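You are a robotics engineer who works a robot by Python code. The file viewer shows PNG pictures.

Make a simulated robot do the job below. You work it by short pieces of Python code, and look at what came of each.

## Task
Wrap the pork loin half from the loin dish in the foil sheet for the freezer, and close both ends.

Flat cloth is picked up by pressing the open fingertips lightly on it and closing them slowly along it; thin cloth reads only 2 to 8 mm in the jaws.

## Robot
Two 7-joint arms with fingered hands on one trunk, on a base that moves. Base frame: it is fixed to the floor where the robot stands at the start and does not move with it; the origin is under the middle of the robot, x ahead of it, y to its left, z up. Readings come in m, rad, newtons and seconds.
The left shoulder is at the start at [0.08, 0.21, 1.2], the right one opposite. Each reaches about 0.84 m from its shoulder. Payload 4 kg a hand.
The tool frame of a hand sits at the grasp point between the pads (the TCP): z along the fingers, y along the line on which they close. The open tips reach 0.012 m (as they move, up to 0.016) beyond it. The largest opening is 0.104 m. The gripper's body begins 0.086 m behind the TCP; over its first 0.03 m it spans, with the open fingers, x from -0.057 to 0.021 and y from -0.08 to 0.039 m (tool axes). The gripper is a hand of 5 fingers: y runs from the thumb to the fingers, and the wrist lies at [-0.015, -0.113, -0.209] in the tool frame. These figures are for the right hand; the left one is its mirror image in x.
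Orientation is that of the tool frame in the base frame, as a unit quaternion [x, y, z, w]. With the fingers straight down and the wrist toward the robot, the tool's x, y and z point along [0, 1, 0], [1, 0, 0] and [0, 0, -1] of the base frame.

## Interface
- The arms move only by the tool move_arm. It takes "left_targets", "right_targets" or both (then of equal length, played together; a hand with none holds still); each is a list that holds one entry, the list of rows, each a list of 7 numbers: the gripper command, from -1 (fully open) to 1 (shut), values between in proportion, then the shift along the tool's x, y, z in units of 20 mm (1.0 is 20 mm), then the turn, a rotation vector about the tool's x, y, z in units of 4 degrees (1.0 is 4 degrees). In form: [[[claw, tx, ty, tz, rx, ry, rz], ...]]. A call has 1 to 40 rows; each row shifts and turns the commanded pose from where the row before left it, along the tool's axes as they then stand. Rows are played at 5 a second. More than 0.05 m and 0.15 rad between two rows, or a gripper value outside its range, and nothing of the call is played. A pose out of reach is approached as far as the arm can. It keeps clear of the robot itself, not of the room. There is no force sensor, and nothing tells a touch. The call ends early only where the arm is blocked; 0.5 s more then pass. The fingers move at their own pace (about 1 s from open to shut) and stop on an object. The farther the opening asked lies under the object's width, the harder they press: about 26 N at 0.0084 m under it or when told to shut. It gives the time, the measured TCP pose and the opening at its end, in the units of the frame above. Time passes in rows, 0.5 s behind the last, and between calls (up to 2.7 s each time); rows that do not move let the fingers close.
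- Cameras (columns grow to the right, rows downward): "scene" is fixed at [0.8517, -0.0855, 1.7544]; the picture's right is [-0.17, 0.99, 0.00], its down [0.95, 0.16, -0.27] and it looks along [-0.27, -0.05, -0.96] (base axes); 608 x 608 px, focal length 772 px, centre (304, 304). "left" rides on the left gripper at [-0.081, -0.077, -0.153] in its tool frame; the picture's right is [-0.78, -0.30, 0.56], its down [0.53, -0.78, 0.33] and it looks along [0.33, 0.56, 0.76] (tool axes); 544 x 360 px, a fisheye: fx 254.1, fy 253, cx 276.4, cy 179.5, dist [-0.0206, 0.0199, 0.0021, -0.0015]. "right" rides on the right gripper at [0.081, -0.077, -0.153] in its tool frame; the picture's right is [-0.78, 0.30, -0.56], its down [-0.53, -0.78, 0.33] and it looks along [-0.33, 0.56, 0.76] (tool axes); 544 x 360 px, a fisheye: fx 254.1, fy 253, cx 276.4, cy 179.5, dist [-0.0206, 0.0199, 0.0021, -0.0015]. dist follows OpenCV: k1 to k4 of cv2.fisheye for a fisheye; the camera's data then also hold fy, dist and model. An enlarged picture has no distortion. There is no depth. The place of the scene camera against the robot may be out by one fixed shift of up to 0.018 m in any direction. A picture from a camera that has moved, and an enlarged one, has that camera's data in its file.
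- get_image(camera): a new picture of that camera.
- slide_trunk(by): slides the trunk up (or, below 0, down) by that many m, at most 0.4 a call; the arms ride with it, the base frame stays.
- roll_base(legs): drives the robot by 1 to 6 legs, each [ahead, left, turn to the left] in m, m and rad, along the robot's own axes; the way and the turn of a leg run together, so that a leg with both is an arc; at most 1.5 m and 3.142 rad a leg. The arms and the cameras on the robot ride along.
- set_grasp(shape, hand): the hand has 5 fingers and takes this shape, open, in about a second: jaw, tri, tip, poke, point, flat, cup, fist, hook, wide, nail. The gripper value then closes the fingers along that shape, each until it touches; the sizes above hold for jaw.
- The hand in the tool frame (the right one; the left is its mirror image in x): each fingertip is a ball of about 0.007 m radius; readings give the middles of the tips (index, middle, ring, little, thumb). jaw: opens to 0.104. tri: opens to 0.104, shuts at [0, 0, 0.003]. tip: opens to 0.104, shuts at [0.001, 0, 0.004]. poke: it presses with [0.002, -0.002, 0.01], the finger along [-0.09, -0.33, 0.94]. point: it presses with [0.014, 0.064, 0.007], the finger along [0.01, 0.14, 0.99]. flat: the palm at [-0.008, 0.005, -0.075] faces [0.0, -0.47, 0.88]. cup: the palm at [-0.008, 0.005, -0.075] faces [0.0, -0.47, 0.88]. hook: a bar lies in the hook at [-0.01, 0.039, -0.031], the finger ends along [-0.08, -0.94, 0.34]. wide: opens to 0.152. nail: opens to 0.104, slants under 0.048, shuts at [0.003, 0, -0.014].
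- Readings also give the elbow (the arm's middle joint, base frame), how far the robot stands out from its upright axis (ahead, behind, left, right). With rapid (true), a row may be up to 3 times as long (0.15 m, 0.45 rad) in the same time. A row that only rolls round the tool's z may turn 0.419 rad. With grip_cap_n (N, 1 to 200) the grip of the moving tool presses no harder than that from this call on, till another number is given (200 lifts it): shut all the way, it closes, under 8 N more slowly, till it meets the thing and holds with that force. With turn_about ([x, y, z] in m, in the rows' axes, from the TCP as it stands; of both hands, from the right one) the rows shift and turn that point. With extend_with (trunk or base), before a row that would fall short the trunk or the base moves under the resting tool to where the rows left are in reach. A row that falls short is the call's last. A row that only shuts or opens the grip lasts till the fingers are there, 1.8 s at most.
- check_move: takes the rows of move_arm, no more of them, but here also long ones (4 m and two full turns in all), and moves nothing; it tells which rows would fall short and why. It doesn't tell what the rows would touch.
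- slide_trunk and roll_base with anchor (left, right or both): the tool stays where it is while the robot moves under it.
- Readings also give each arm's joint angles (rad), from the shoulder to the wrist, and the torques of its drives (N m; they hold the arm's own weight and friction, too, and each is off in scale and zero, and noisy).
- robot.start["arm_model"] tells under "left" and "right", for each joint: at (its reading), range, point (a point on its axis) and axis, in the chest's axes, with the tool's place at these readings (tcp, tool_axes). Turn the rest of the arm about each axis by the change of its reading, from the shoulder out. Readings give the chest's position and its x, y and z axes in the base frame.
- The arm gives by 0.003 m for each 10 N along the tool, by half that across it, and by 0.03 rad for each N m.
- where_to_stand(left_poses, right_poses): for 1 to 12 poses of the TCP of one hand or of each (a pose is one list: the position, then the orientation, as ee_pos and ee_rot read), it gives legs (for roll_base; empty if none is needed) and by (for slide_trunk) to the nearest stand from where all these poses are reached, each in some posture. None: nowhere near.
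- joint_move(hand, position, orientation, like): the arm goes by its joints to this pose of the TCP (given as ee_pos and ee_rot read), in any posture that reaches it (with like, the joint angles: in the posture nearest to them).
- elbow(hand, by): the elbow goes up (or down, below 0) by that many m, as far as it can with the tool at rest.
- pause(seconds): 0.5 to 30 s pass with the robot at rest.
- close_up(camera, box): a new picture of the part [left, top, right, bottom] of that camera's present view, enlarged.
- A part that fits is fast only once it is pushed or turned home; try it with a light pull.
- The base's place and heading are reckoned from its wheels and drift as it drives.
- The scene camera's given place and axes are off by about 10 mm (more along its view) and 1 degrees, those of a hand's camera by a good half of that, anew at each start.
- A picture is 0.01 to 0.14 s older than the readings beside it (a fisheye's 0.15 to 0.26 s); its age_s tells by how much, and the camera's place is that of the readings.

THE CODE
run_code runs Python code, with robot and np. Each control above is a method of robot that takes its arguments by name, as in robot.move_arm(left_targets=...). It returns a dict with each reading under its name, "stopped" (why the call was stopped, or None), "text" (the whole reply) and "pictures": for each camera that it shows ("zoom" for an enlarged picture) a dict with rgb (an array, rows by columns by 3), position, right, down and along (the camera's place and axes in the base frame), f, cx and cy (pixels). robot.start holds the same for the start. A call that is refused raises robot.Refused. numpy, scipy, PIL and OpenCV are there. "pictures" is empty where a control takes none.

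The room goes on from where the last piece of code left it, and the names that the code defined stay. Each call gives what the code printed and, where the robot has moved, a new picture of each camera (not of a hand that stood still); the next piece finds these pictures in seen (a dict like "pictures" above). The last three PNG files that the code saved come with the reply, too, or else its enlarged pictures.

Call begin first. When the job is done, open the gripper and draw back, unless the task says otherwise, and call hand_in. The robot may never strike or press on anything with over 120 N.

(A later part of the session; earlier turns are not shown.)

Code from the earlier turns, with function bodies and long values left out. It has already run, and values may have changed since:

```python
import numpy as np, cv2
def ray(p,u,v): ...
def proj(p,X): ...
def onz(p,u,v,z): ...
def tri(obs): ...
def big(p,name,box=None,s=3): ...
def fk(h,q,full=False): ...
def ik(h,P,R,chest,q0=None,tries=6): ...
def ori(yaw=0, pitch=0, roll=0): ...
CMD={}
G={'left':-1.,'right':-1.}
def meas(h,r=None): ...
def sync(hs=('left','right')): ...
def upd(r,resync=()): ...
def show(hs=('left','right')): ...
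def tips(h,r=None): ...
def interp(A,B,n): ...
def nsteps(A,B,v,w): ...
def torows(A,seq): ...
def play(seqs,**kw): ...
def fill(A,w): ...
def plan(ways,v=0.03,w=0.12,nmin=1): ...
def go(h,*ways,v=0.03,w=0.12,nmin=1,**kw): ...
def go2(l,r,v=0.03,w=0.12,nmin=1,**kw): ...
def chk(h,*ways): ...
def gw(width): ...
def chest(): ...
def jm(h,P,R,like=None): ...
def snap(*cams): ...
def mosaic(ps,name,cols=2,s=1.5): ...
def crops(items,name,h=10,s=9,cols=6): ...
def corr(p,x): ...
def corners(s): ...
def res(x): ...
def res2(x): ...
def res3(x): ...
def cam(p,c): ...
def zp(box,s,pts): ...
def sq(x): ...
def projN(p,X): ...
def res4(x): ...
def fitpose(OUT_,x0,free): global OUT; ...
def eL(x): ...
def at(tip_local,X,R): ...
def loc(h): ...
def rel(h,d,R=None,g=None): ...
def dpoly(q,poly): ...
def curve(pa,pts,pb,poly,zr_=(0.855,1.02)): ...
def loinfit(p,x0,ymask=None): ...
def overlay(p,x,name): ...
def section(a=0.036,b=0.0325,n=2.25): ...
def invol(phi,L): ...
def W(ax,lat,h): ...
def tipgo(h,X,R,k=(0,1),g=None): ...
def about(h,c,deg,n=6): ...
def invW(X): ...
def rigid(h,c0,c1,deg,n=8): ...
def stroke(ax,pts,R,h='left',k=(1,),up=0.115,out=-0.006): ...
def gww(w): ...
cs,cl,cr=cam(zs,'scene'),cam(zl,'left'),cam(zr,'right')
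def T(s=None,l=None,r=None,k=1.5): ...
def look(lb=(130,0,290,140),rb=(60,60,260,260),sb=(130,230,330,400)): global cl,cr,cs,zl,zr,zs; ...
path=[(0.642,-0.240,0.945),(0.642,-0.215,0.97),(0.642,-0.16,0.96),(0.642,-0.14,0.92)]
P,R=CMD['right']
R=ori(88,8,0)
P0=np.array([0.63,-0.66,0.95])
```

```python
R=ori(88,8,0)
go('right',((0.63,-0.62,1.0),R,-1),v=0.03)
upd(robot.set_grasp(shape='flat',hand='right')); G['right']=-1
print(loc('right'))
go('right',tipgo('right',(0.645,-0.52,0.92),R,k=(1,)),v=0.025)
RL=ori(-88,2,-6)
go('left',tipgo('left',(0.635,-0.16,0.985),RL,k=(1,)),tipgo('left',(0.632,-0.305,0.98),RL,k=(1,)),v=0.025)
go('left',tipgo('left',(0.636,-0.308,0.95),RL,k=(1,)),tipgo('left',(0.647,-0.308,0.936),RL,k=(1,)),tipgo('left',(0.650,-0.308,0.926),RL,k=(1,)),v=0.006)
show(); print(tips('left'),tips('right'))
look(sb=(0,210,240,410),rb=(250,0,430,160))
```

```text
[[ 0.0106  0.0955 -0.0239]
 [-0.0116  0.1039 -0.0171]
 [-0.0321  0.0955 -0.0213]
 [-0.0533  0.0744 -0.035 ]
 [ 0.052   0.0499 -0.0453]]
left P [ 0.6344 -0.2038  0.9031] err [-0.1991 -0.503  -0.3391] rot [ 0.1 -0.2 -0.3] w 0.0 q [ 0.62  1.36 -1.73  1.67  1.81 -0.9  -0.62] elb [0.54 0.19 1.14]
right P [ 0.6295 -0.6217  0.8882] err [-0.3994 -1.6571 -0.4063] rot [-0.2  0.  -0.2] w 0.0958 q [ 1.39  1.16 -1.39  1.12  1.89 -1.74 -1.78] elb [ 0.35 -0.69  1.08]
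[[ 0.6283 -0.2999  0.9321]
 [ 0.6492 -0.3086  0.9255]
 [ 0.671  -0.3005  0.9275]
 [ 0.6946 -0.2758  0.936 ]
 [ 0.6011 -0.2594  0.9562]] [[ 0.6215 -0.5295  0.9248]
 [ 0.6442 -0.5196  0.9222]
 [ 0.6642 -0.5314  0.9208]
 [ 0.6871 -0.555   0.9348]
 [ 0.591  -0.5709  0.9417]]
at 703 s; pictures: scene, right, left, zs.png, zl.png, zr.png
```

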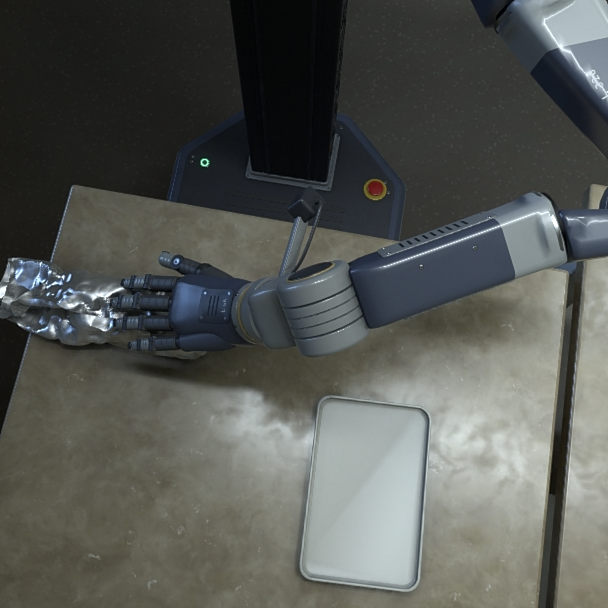

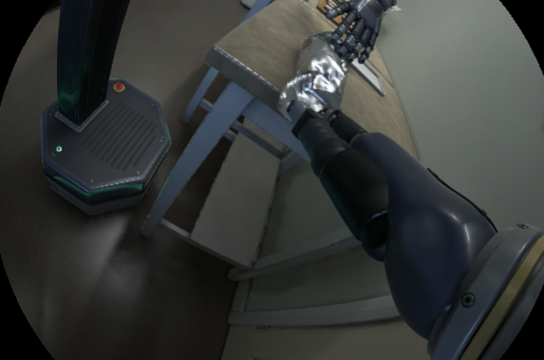

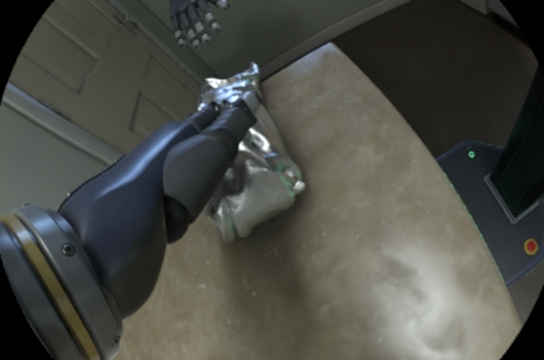

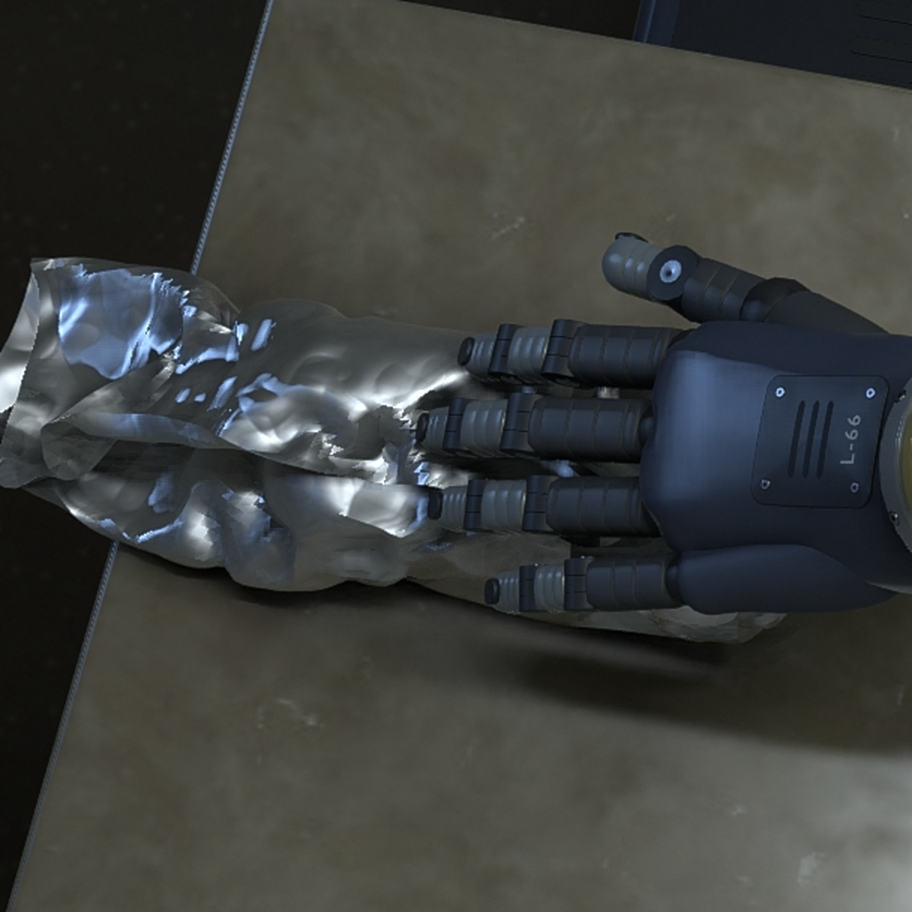

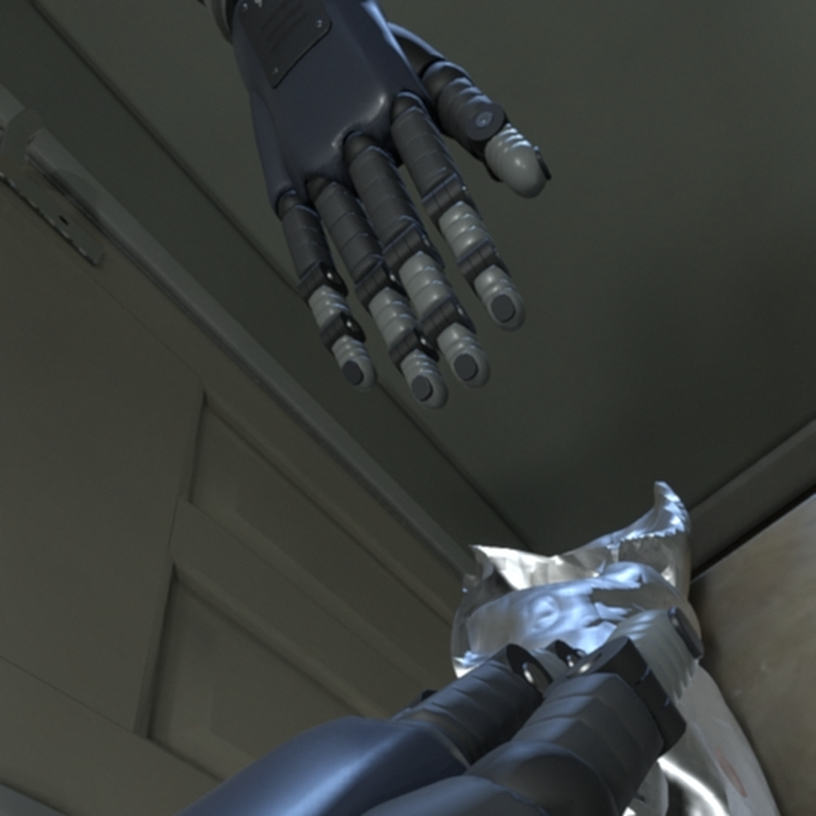

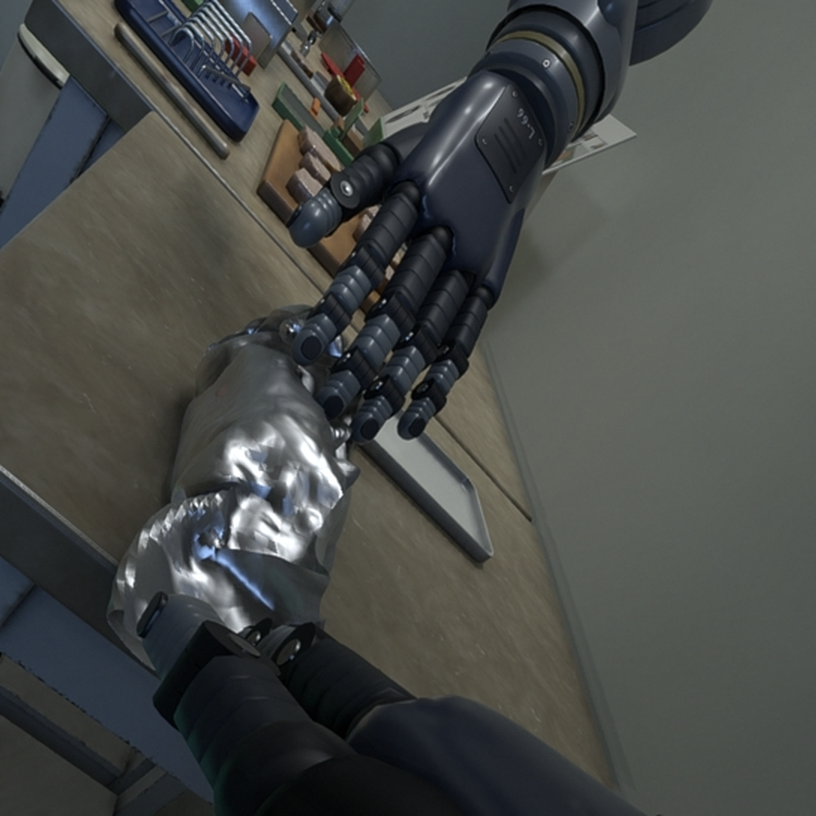

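```python
go('left',rel('left',(0,0,-0.0025)),nmin=2)
R=ori(90,8,0)
go('right',tipgo('right',(0.642,-0.51,0.848),R,k=(1,)),v=0.02)
go('right',tipgo('right',(0.642,-0.442,0.848),R,k=(1,)),v=0.012)
print(tips('right'))
go('right',*[tipgo('right',p,R,k=(1,)) for p in [(0.642,-0.438,0.872),(0.642,-0.430,0.884)]],v=0.006)
show(); print(tips('left'),tips('right'))
look(sb=(0,210,240,410),rb=(250,0,430,160))
```

```text
[[ 0.6181 -0.455   0.85  ]
 [ 0.6404 -0.4443  0.8473]
 [ 0.6621 -0.4555  0.8456]
 [ 0.6845 -0.4782  0.8597]
 [ 0.5891 -0.4973  0.8672]]
left P [ 0.6333 -0.2041  0.9016] err [-1.2991 -0.803   0.6609] rot [ 0.1 -0.2 -0.3] w 0.0 q [ 0.61  1.36 -1.73  1.67  1.81 -0.9  -0.62] elb [0.54 0.19 1.14]
right P [ 0.631  -0.5324  0.8491] err [-0.2     0.1099 -0.4986] rot [-0.3  0.2 -0.2] w 0.0958 q [ 1.38  1.03 -1.48  1.34  1.8  -1.58 -1.63] elb [ 0.34 -0.67  1.04]
[[ 0.6272 -0.3002  0.9306]
 [ 0.6481 -0.3089  0.924 ]
 [ 0.6699 -0.3008  0.926 ]
 [ 0.6935 -0.2761  0.9345]
 [ 0.6    -0.2597  0.9547]] [[ 0.62   -0.4405  0.8856]
 [ 0.6431 -0.4301  0.8824]
 [ 0.6641 -0.4409  0.8813]
 [ 0.6865 -0.4637  0.8954]
 [ 0.591  -0.4828  0.9027]]
at 709 s; pictures: scene, right, zs.png, zl.png, zr.png
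```

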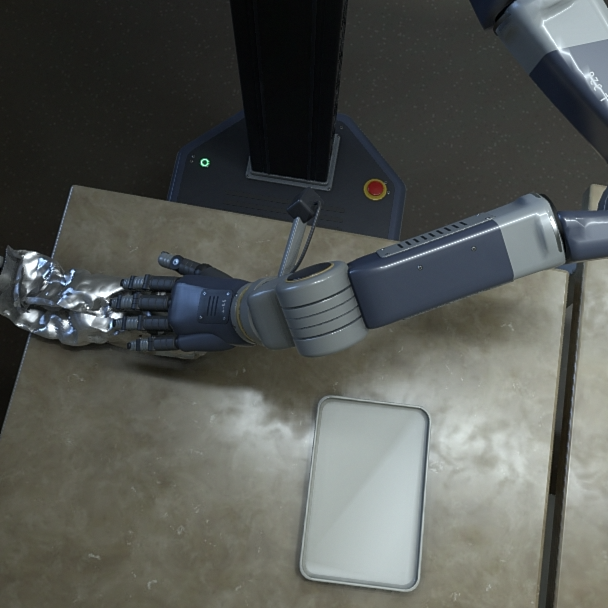

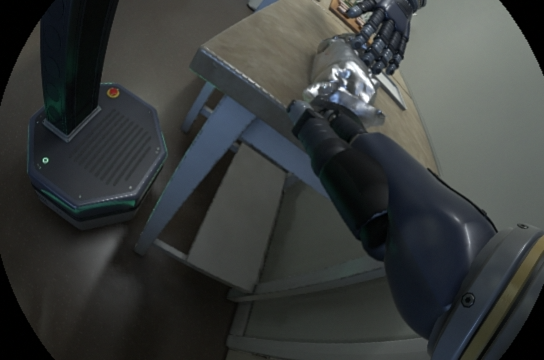

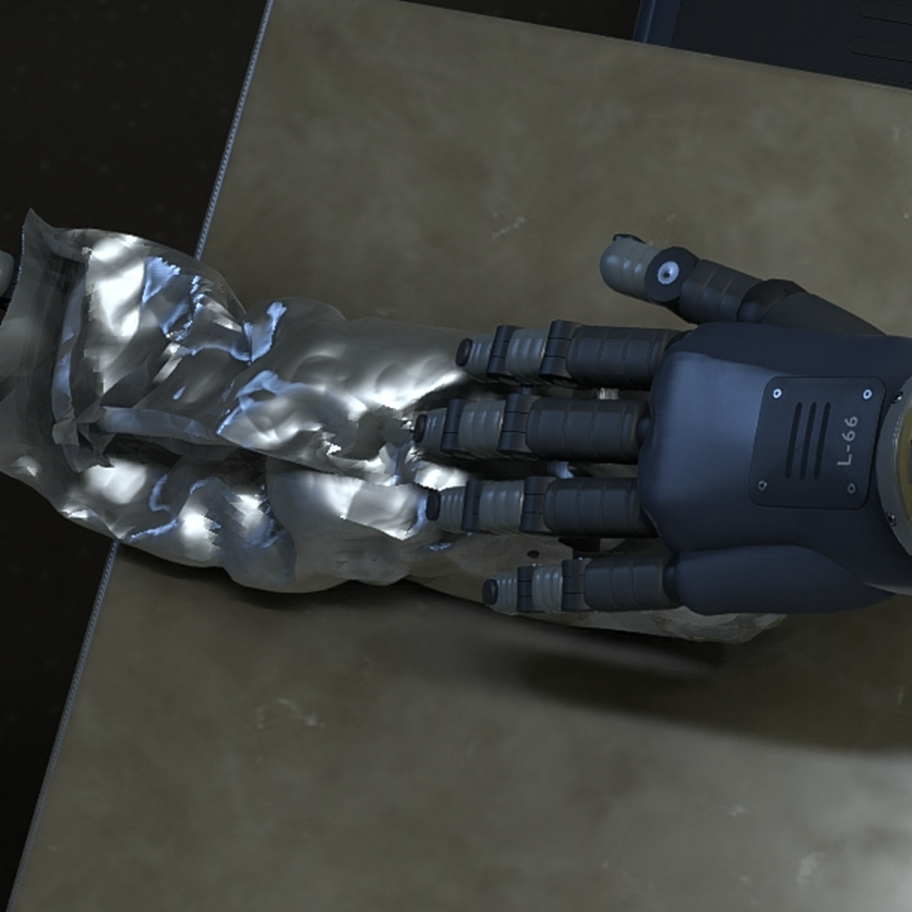

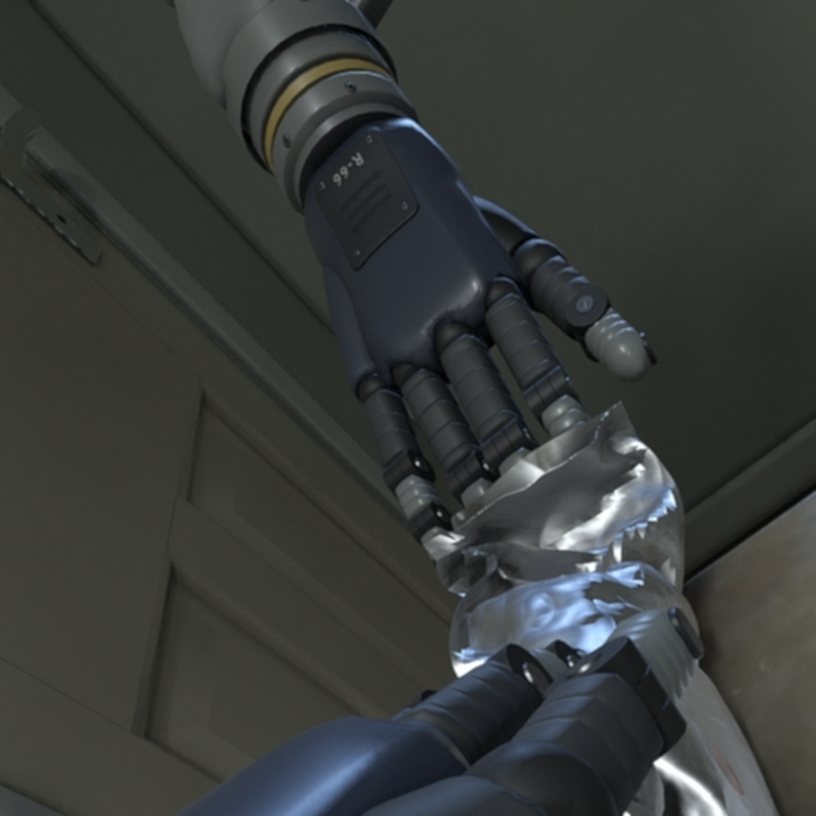

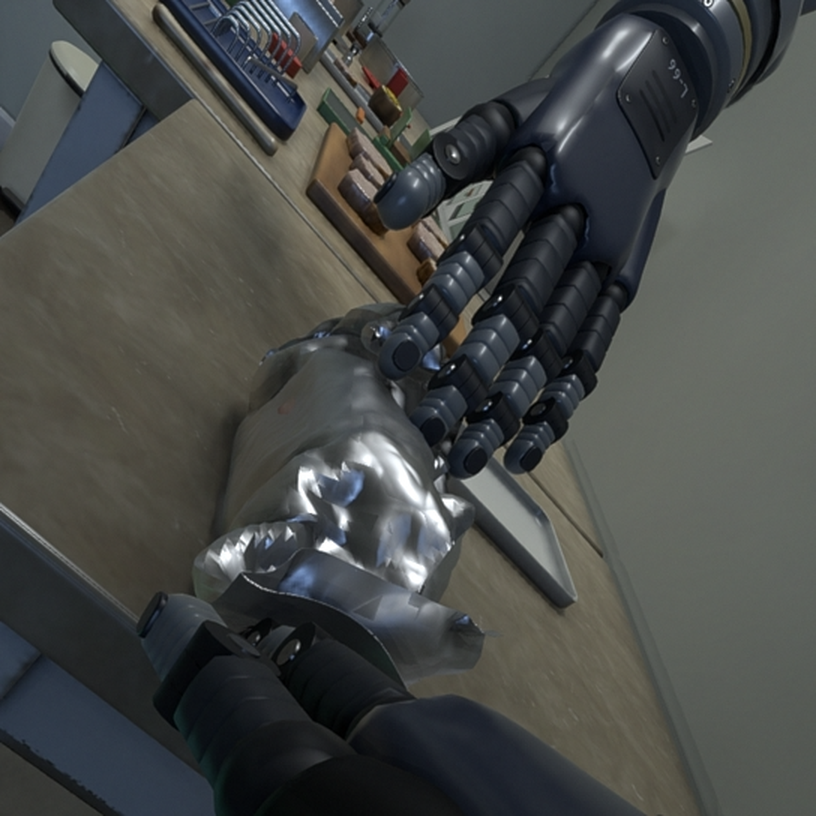

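```python
go('left',rel('left',(0,0,-0.0015)),nmin=1)
R=ori(90,7,0)
go('right',*[tipgo('right',p,R,k=(1,)) for p in [(0.643,-0.420,0.895),(0.644,-0.408,0.904),(0.645,-0.397,0.911)]],v=0.006)
show(); print(tips('left'),tips('right'))
look(sb=(0,210,240,410),rb=(250,0,430,160))
```

```text
left P [ 0.6339 -0.2027  0.8996] err [-0.6991  0.597   0.1609] rot [-0.1 -0.2 -0.2] w 0.0 q [ 0.62  1.35 -1.73  1.66  1.81 -0.89 -0.62] elb [0.54 0.19 1.14]
right P [ 0.6334 -0.5023  0.8778] err [ 0.     -2.5536 -1.0386] rot [-0.3  0.1 -0.2] w 0.0958 q [ 1.36  1.06 -1.47  1.47  1.81 -1.55 -1.48] elb [ 0.35 -0.68  1.05]
[[ 0.628  -0.2987  0.9289]
 [ 0.6504 -0.3085  0.9233]
 [ 0.6707 -0.2992  0.9244]
 [ 0.6943 -0.2744  0.9328]
 [ 0.6007 -0.2582  0.9529]] [[ 0.6223 -0.4098  0.9126]
 [ 0.6455 -0.3994  0.9093]
 [ 0.6664 -0.4103  0.9084]
 [ 0.6888 -0.4328  0.923 ]
 [ 0.5933 -0.4518  0.9304]]
at 714 s; pictures: scene, right, zs.png, zl.png, zr.png
```

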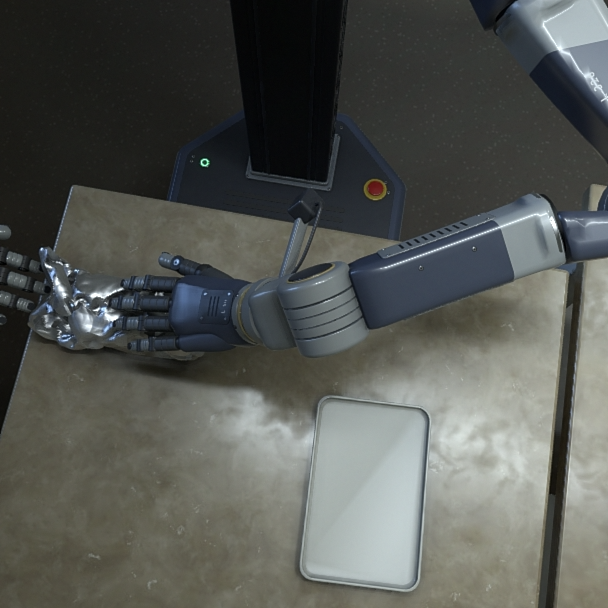

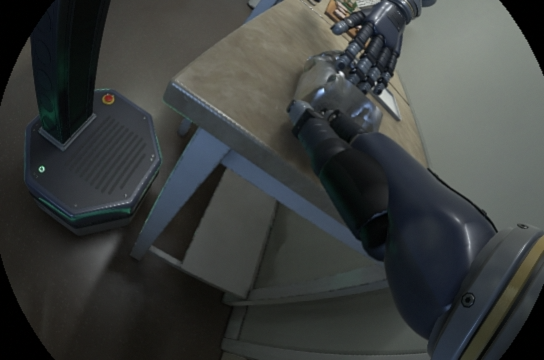

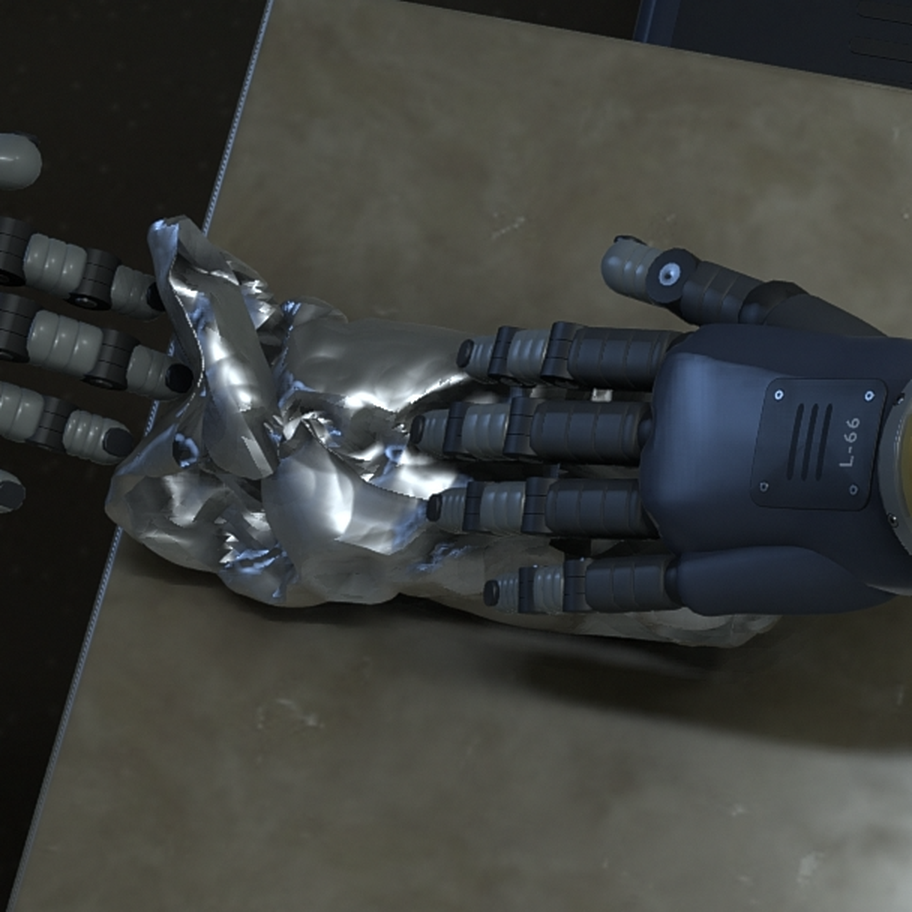

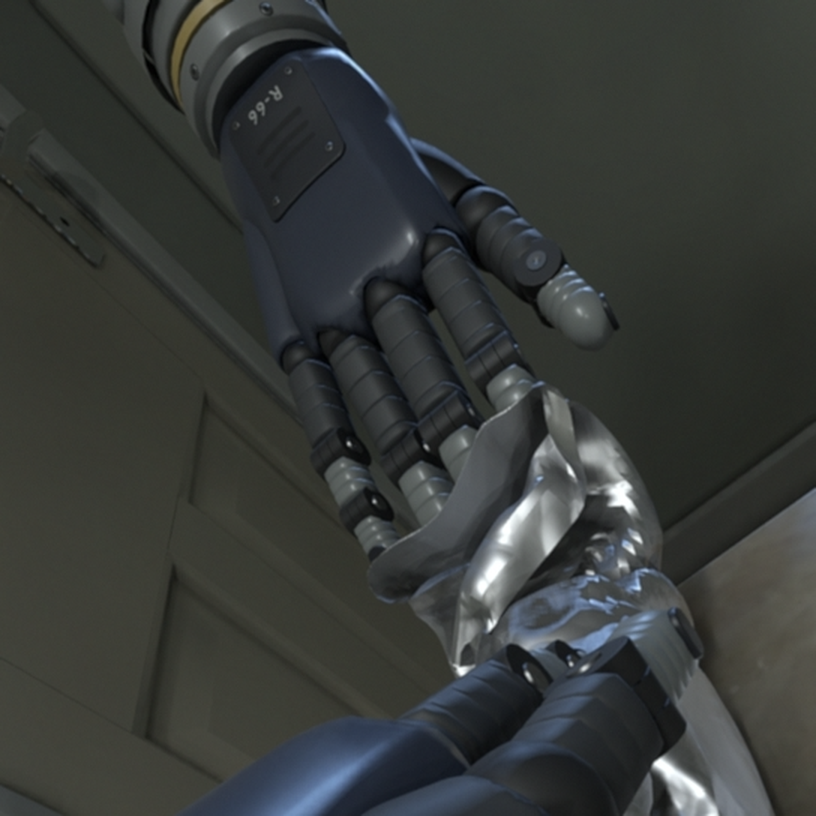

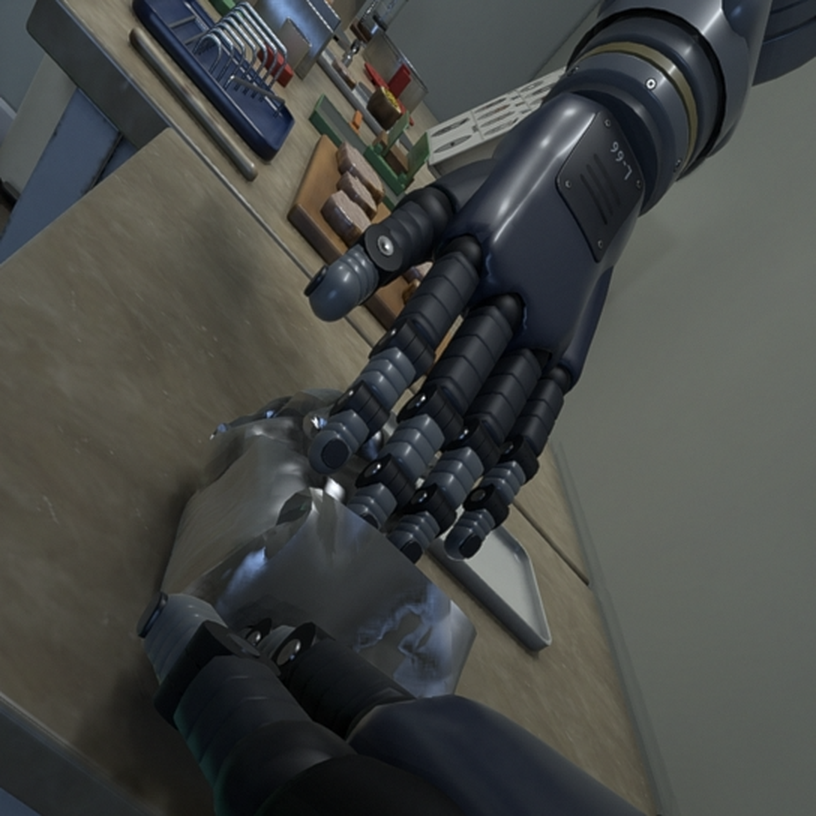

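```python
R=ori(90,5,2)
go('right',*[tipgo('right',p,R,k=(1,)) for p in [(0.646,-0.386,0.914),(0.646,-0.376,0.921)]],v=0.005)
show(); print(tips('left'),tips('right'))
look(sb=(0,210,240,410),rb=(250,0,430,160))
```

```text
left P [ 0.6337 -0.2051  0.8998] err [-0.8991 -1.803   0.3609] rot [ 0.1 -0.2 -0.2] w 0.0 q [ 0.62  1.35 -1.73  1.66  1.81 -0.89 -0.63] elb [0.54 0.19 1.14]
right P [ 0.6321 -0.4797  0.8933] err [-1.63    0.1425  0.4409] rot [-0.1  0.1 -0.1] w 0.0958 q [ 1.31  1.09 -1.46  1.53  1.8  -1.55 -1.37] elb [ 0.36 -0.68  1.06]
[[ 0.6278 -0.3012  0.9288]
 [ 0.6495 -0.3099  0.9229]
 [ 0.6705 -0.3017  0.9242]
 [ 0.6941 -0.277   0.9327]
 [ 0.6005 -0.2608  0.9529]] [[ 0.6216 -0.3862  0.9256]
 [ 0.6446 -0.3764  0.9217]
 [ 0.6655 -0.3866  0.92  ]
 [ 0.6885 -0.4086  0.9345]
 [ 0.5935 -0.4278  0.9457]]
at 722 s; pictures: scene, right, zs.png, zl.png, zr.png
```

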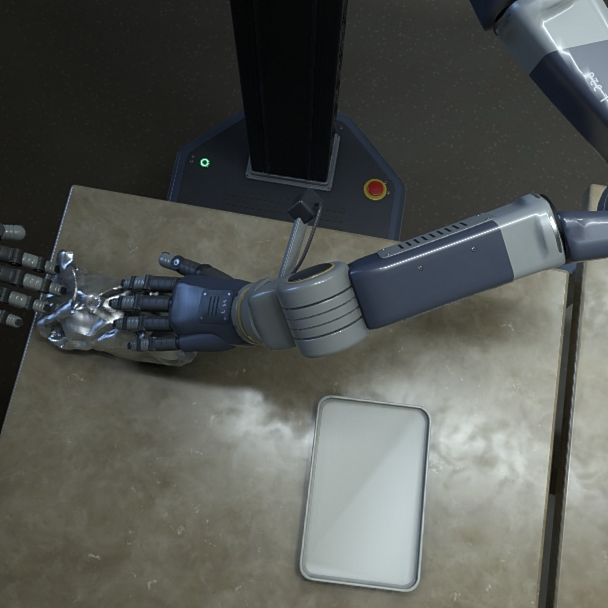

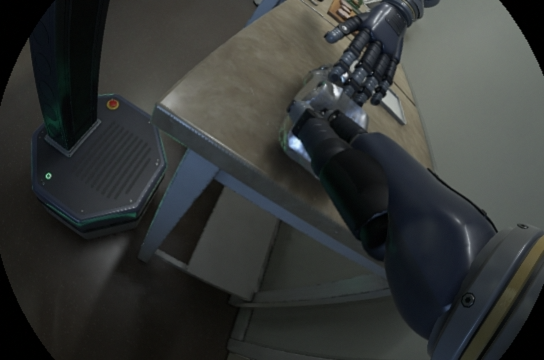

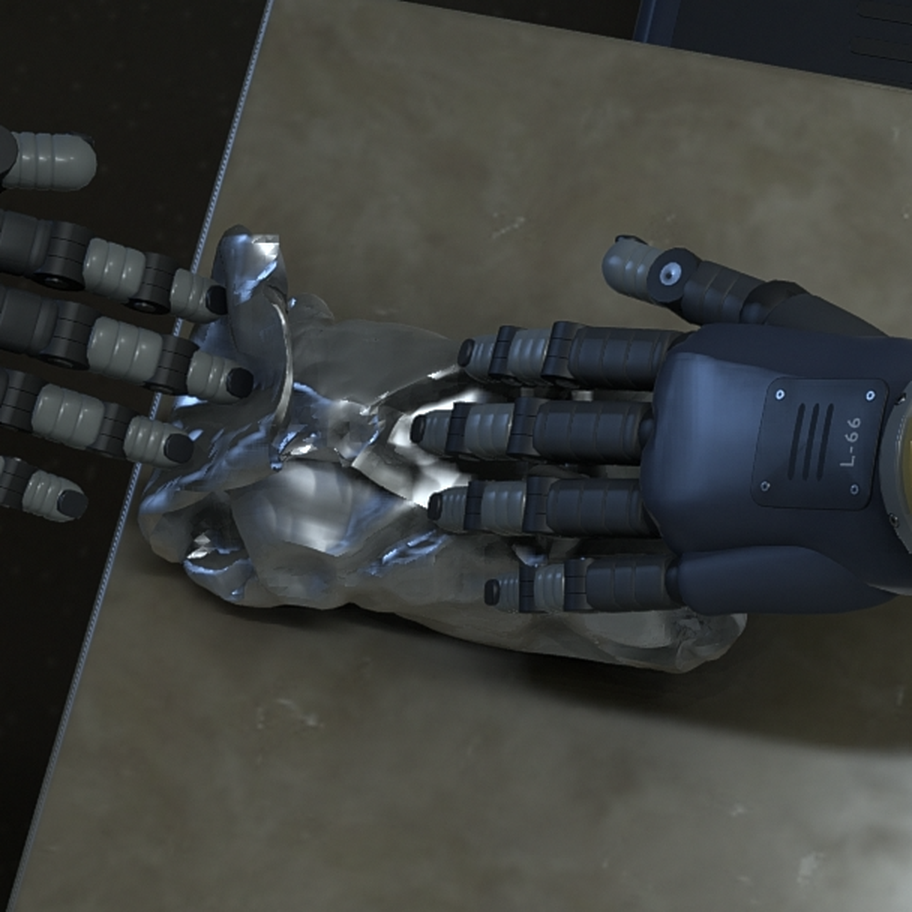

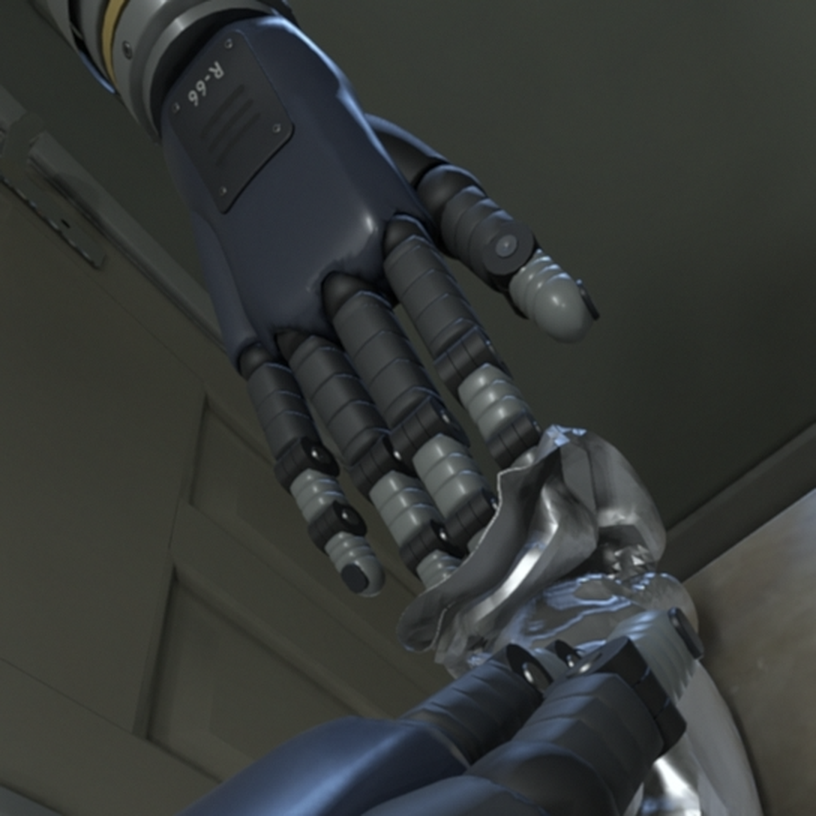

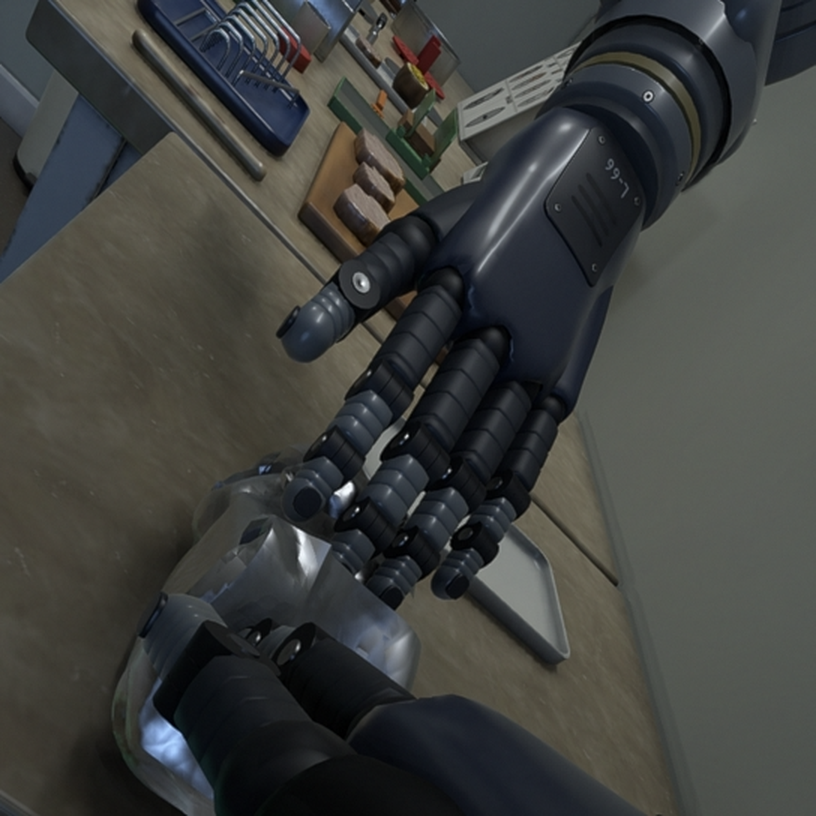

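```python
R=ori(92,5,2)
go('right',*[tipgo('right',p,R,k=(1,)) for p in [(0.646,-0.366,0.926),(0.646,-0.356,0.926),(0.646,-0.353,0.922)]],v=0.005)
show(); print(tips('left'),tips('right'))
look(sb=(0,210,240,410),rb=(250,0,430,160))
```

```text
left P [ 0.6337 -0.2051  0.9   ] err [-0.8991 -1.803   0.5609] rot [ 0.  -0.2 -0.2] w 0.0 q [ 0.62  1.35 -1.73  1.66  1.81 -0.89 -0.63] elb [0.54 0.19 1.14]
right P [ 0.6363 -0.4561  0.8926] err [-1.029   0.5753 -0.9044] rot [ 0.3  0.1 -0.4] w 0.0958 q [ 1.26  1.08 -1.47  1.55  1.81 -1.52 -1.34] elb [ 0.37 -0.67  1.06]
[[ 0.6278 -0.3012  0.9292]
 [ 0.6501 -0.3094  0.9222]
 [ 0.6705 -0.3017  0.9246]
 [ 0.6941 -0.2769  0.9331]
 [ 0.6005 -0.2607  0.9532]] [[ 0.623  -0.3632  0.9256]
 [ 0.6448 -0.3508  0.9215]
 [ 0.6665 -0.3629  0.9188]
 [ 0.6906 -0.3836  0.9342]
 [ 0.5962 -0.4058  0.9453]]
at 728 s; pictures: scene, right, zs.png, zl.png, zr.png
```

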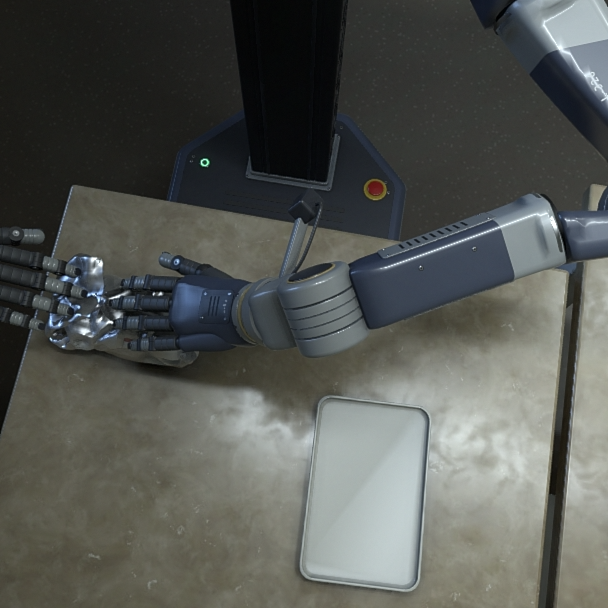

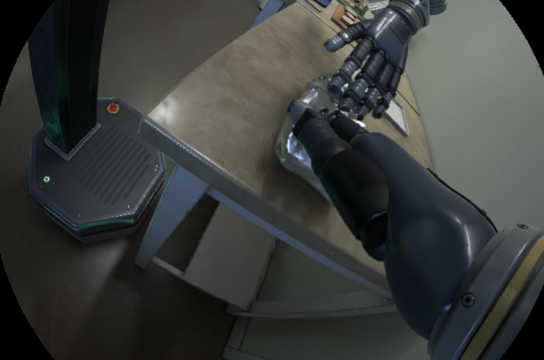

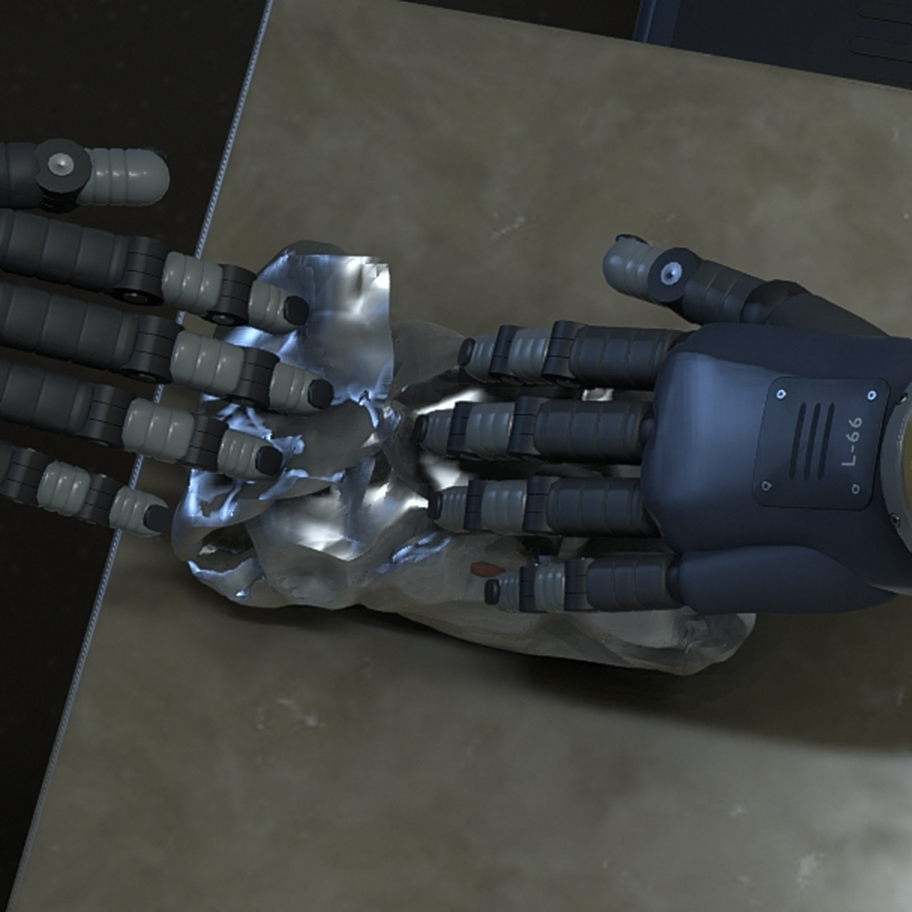

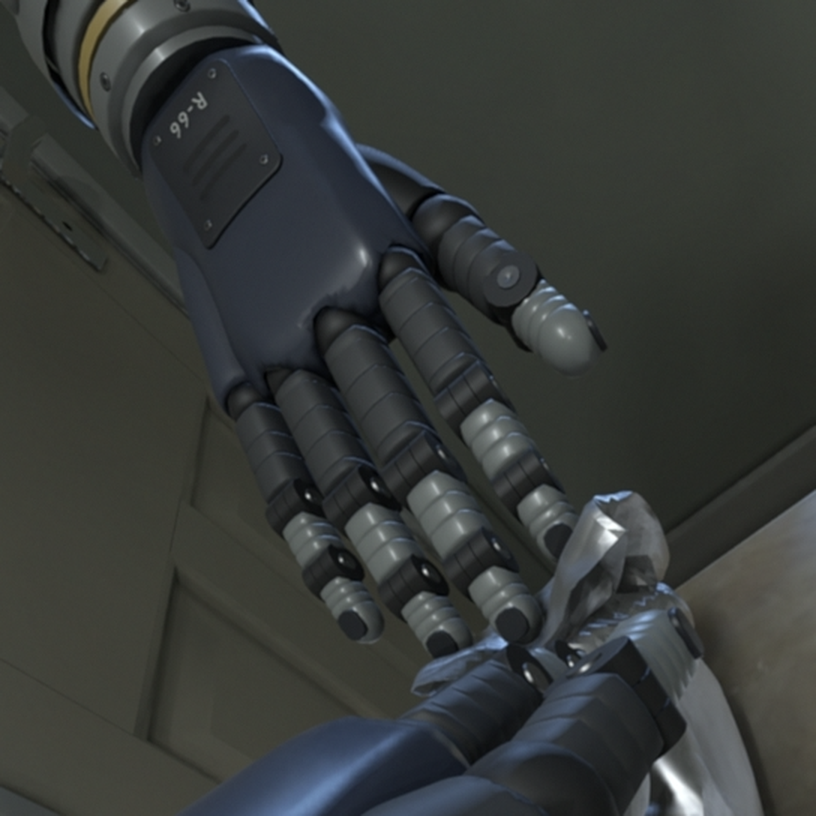

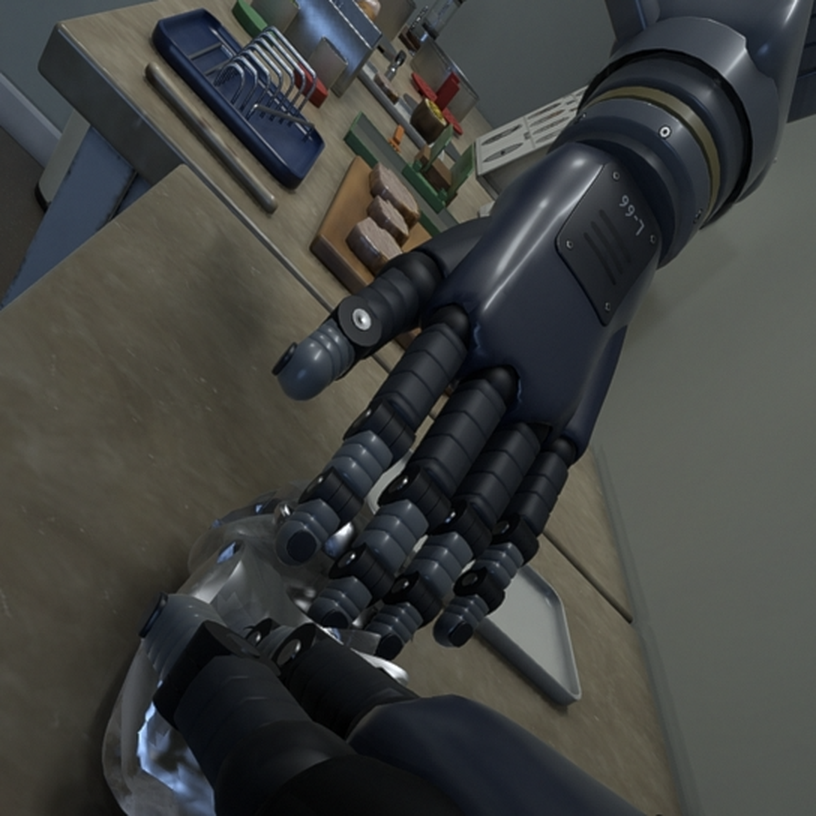

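```python
R=ori(92,3,-6)
go('right',tipgo('right',(0.646,-0.352,0.9175),R,k=(1,)),v=0.003,w=0.05)
print(tips('right')); show(('right',))
RL=CMD['left'][1]
go('left',rel('left',(0,0.003,0.015)),rel('left',(0,0.02,0.05)),rel('left',(0,0.17,0.05)),v=0.015)
go('right',rel('right',(0,-0.004,0.012)),rel('right',(0,-0.02,0.04)),rel('right',(0,-0.11,0.03)),v=0.015)
show()
look(sb=(10,220,230,400),rb=(270,10,410,140),lb=(140,20,280,150))
```

```text
[[ 0.6232 -0.3642  0.9222]
 [ 0.6451 -0.3531  0.9202]
 [ 0.6671 -0.3625  0.9249]
 [ 0.6886 -0.385   0.9388]
 [ 0.5934 -0.4066  0.9374]]
right P [ 0.64   -0.4585  0.8921] err [-1.0014 -0.2818  0.7044] rot [ 0.5  0.2 -0.1] w 0.0958 q [ 1.34  1.05 -1.47  1.65  1.72 -1.44 -1.38] elb [ 0.35 -0.67  1.05]
left P [ 0.6331 -0.0328  0.9508] err [-1.4991  0.497   1.3609] rot [ 0.1  0.2 -0.2] w 0.0 q [ 1.09  1.43 -1.61  1.7   2.05 -1.24 -1.01] elb [0.43 0.27 1.16]
right P [ 0.6406 -0.5683  0.9214] err [-0.4014 -0.0818  0.0044] rot [-0.4  0.2 -0. ] w 0.0958 q [ 1.41  1.18 -1.36  1.42  1.85 -1.64 -1.62] elb [ 0.34 -0.69  1.08]
at 736 s; pictures: scene, right, left, zs.png, zl.png, zr.png
```

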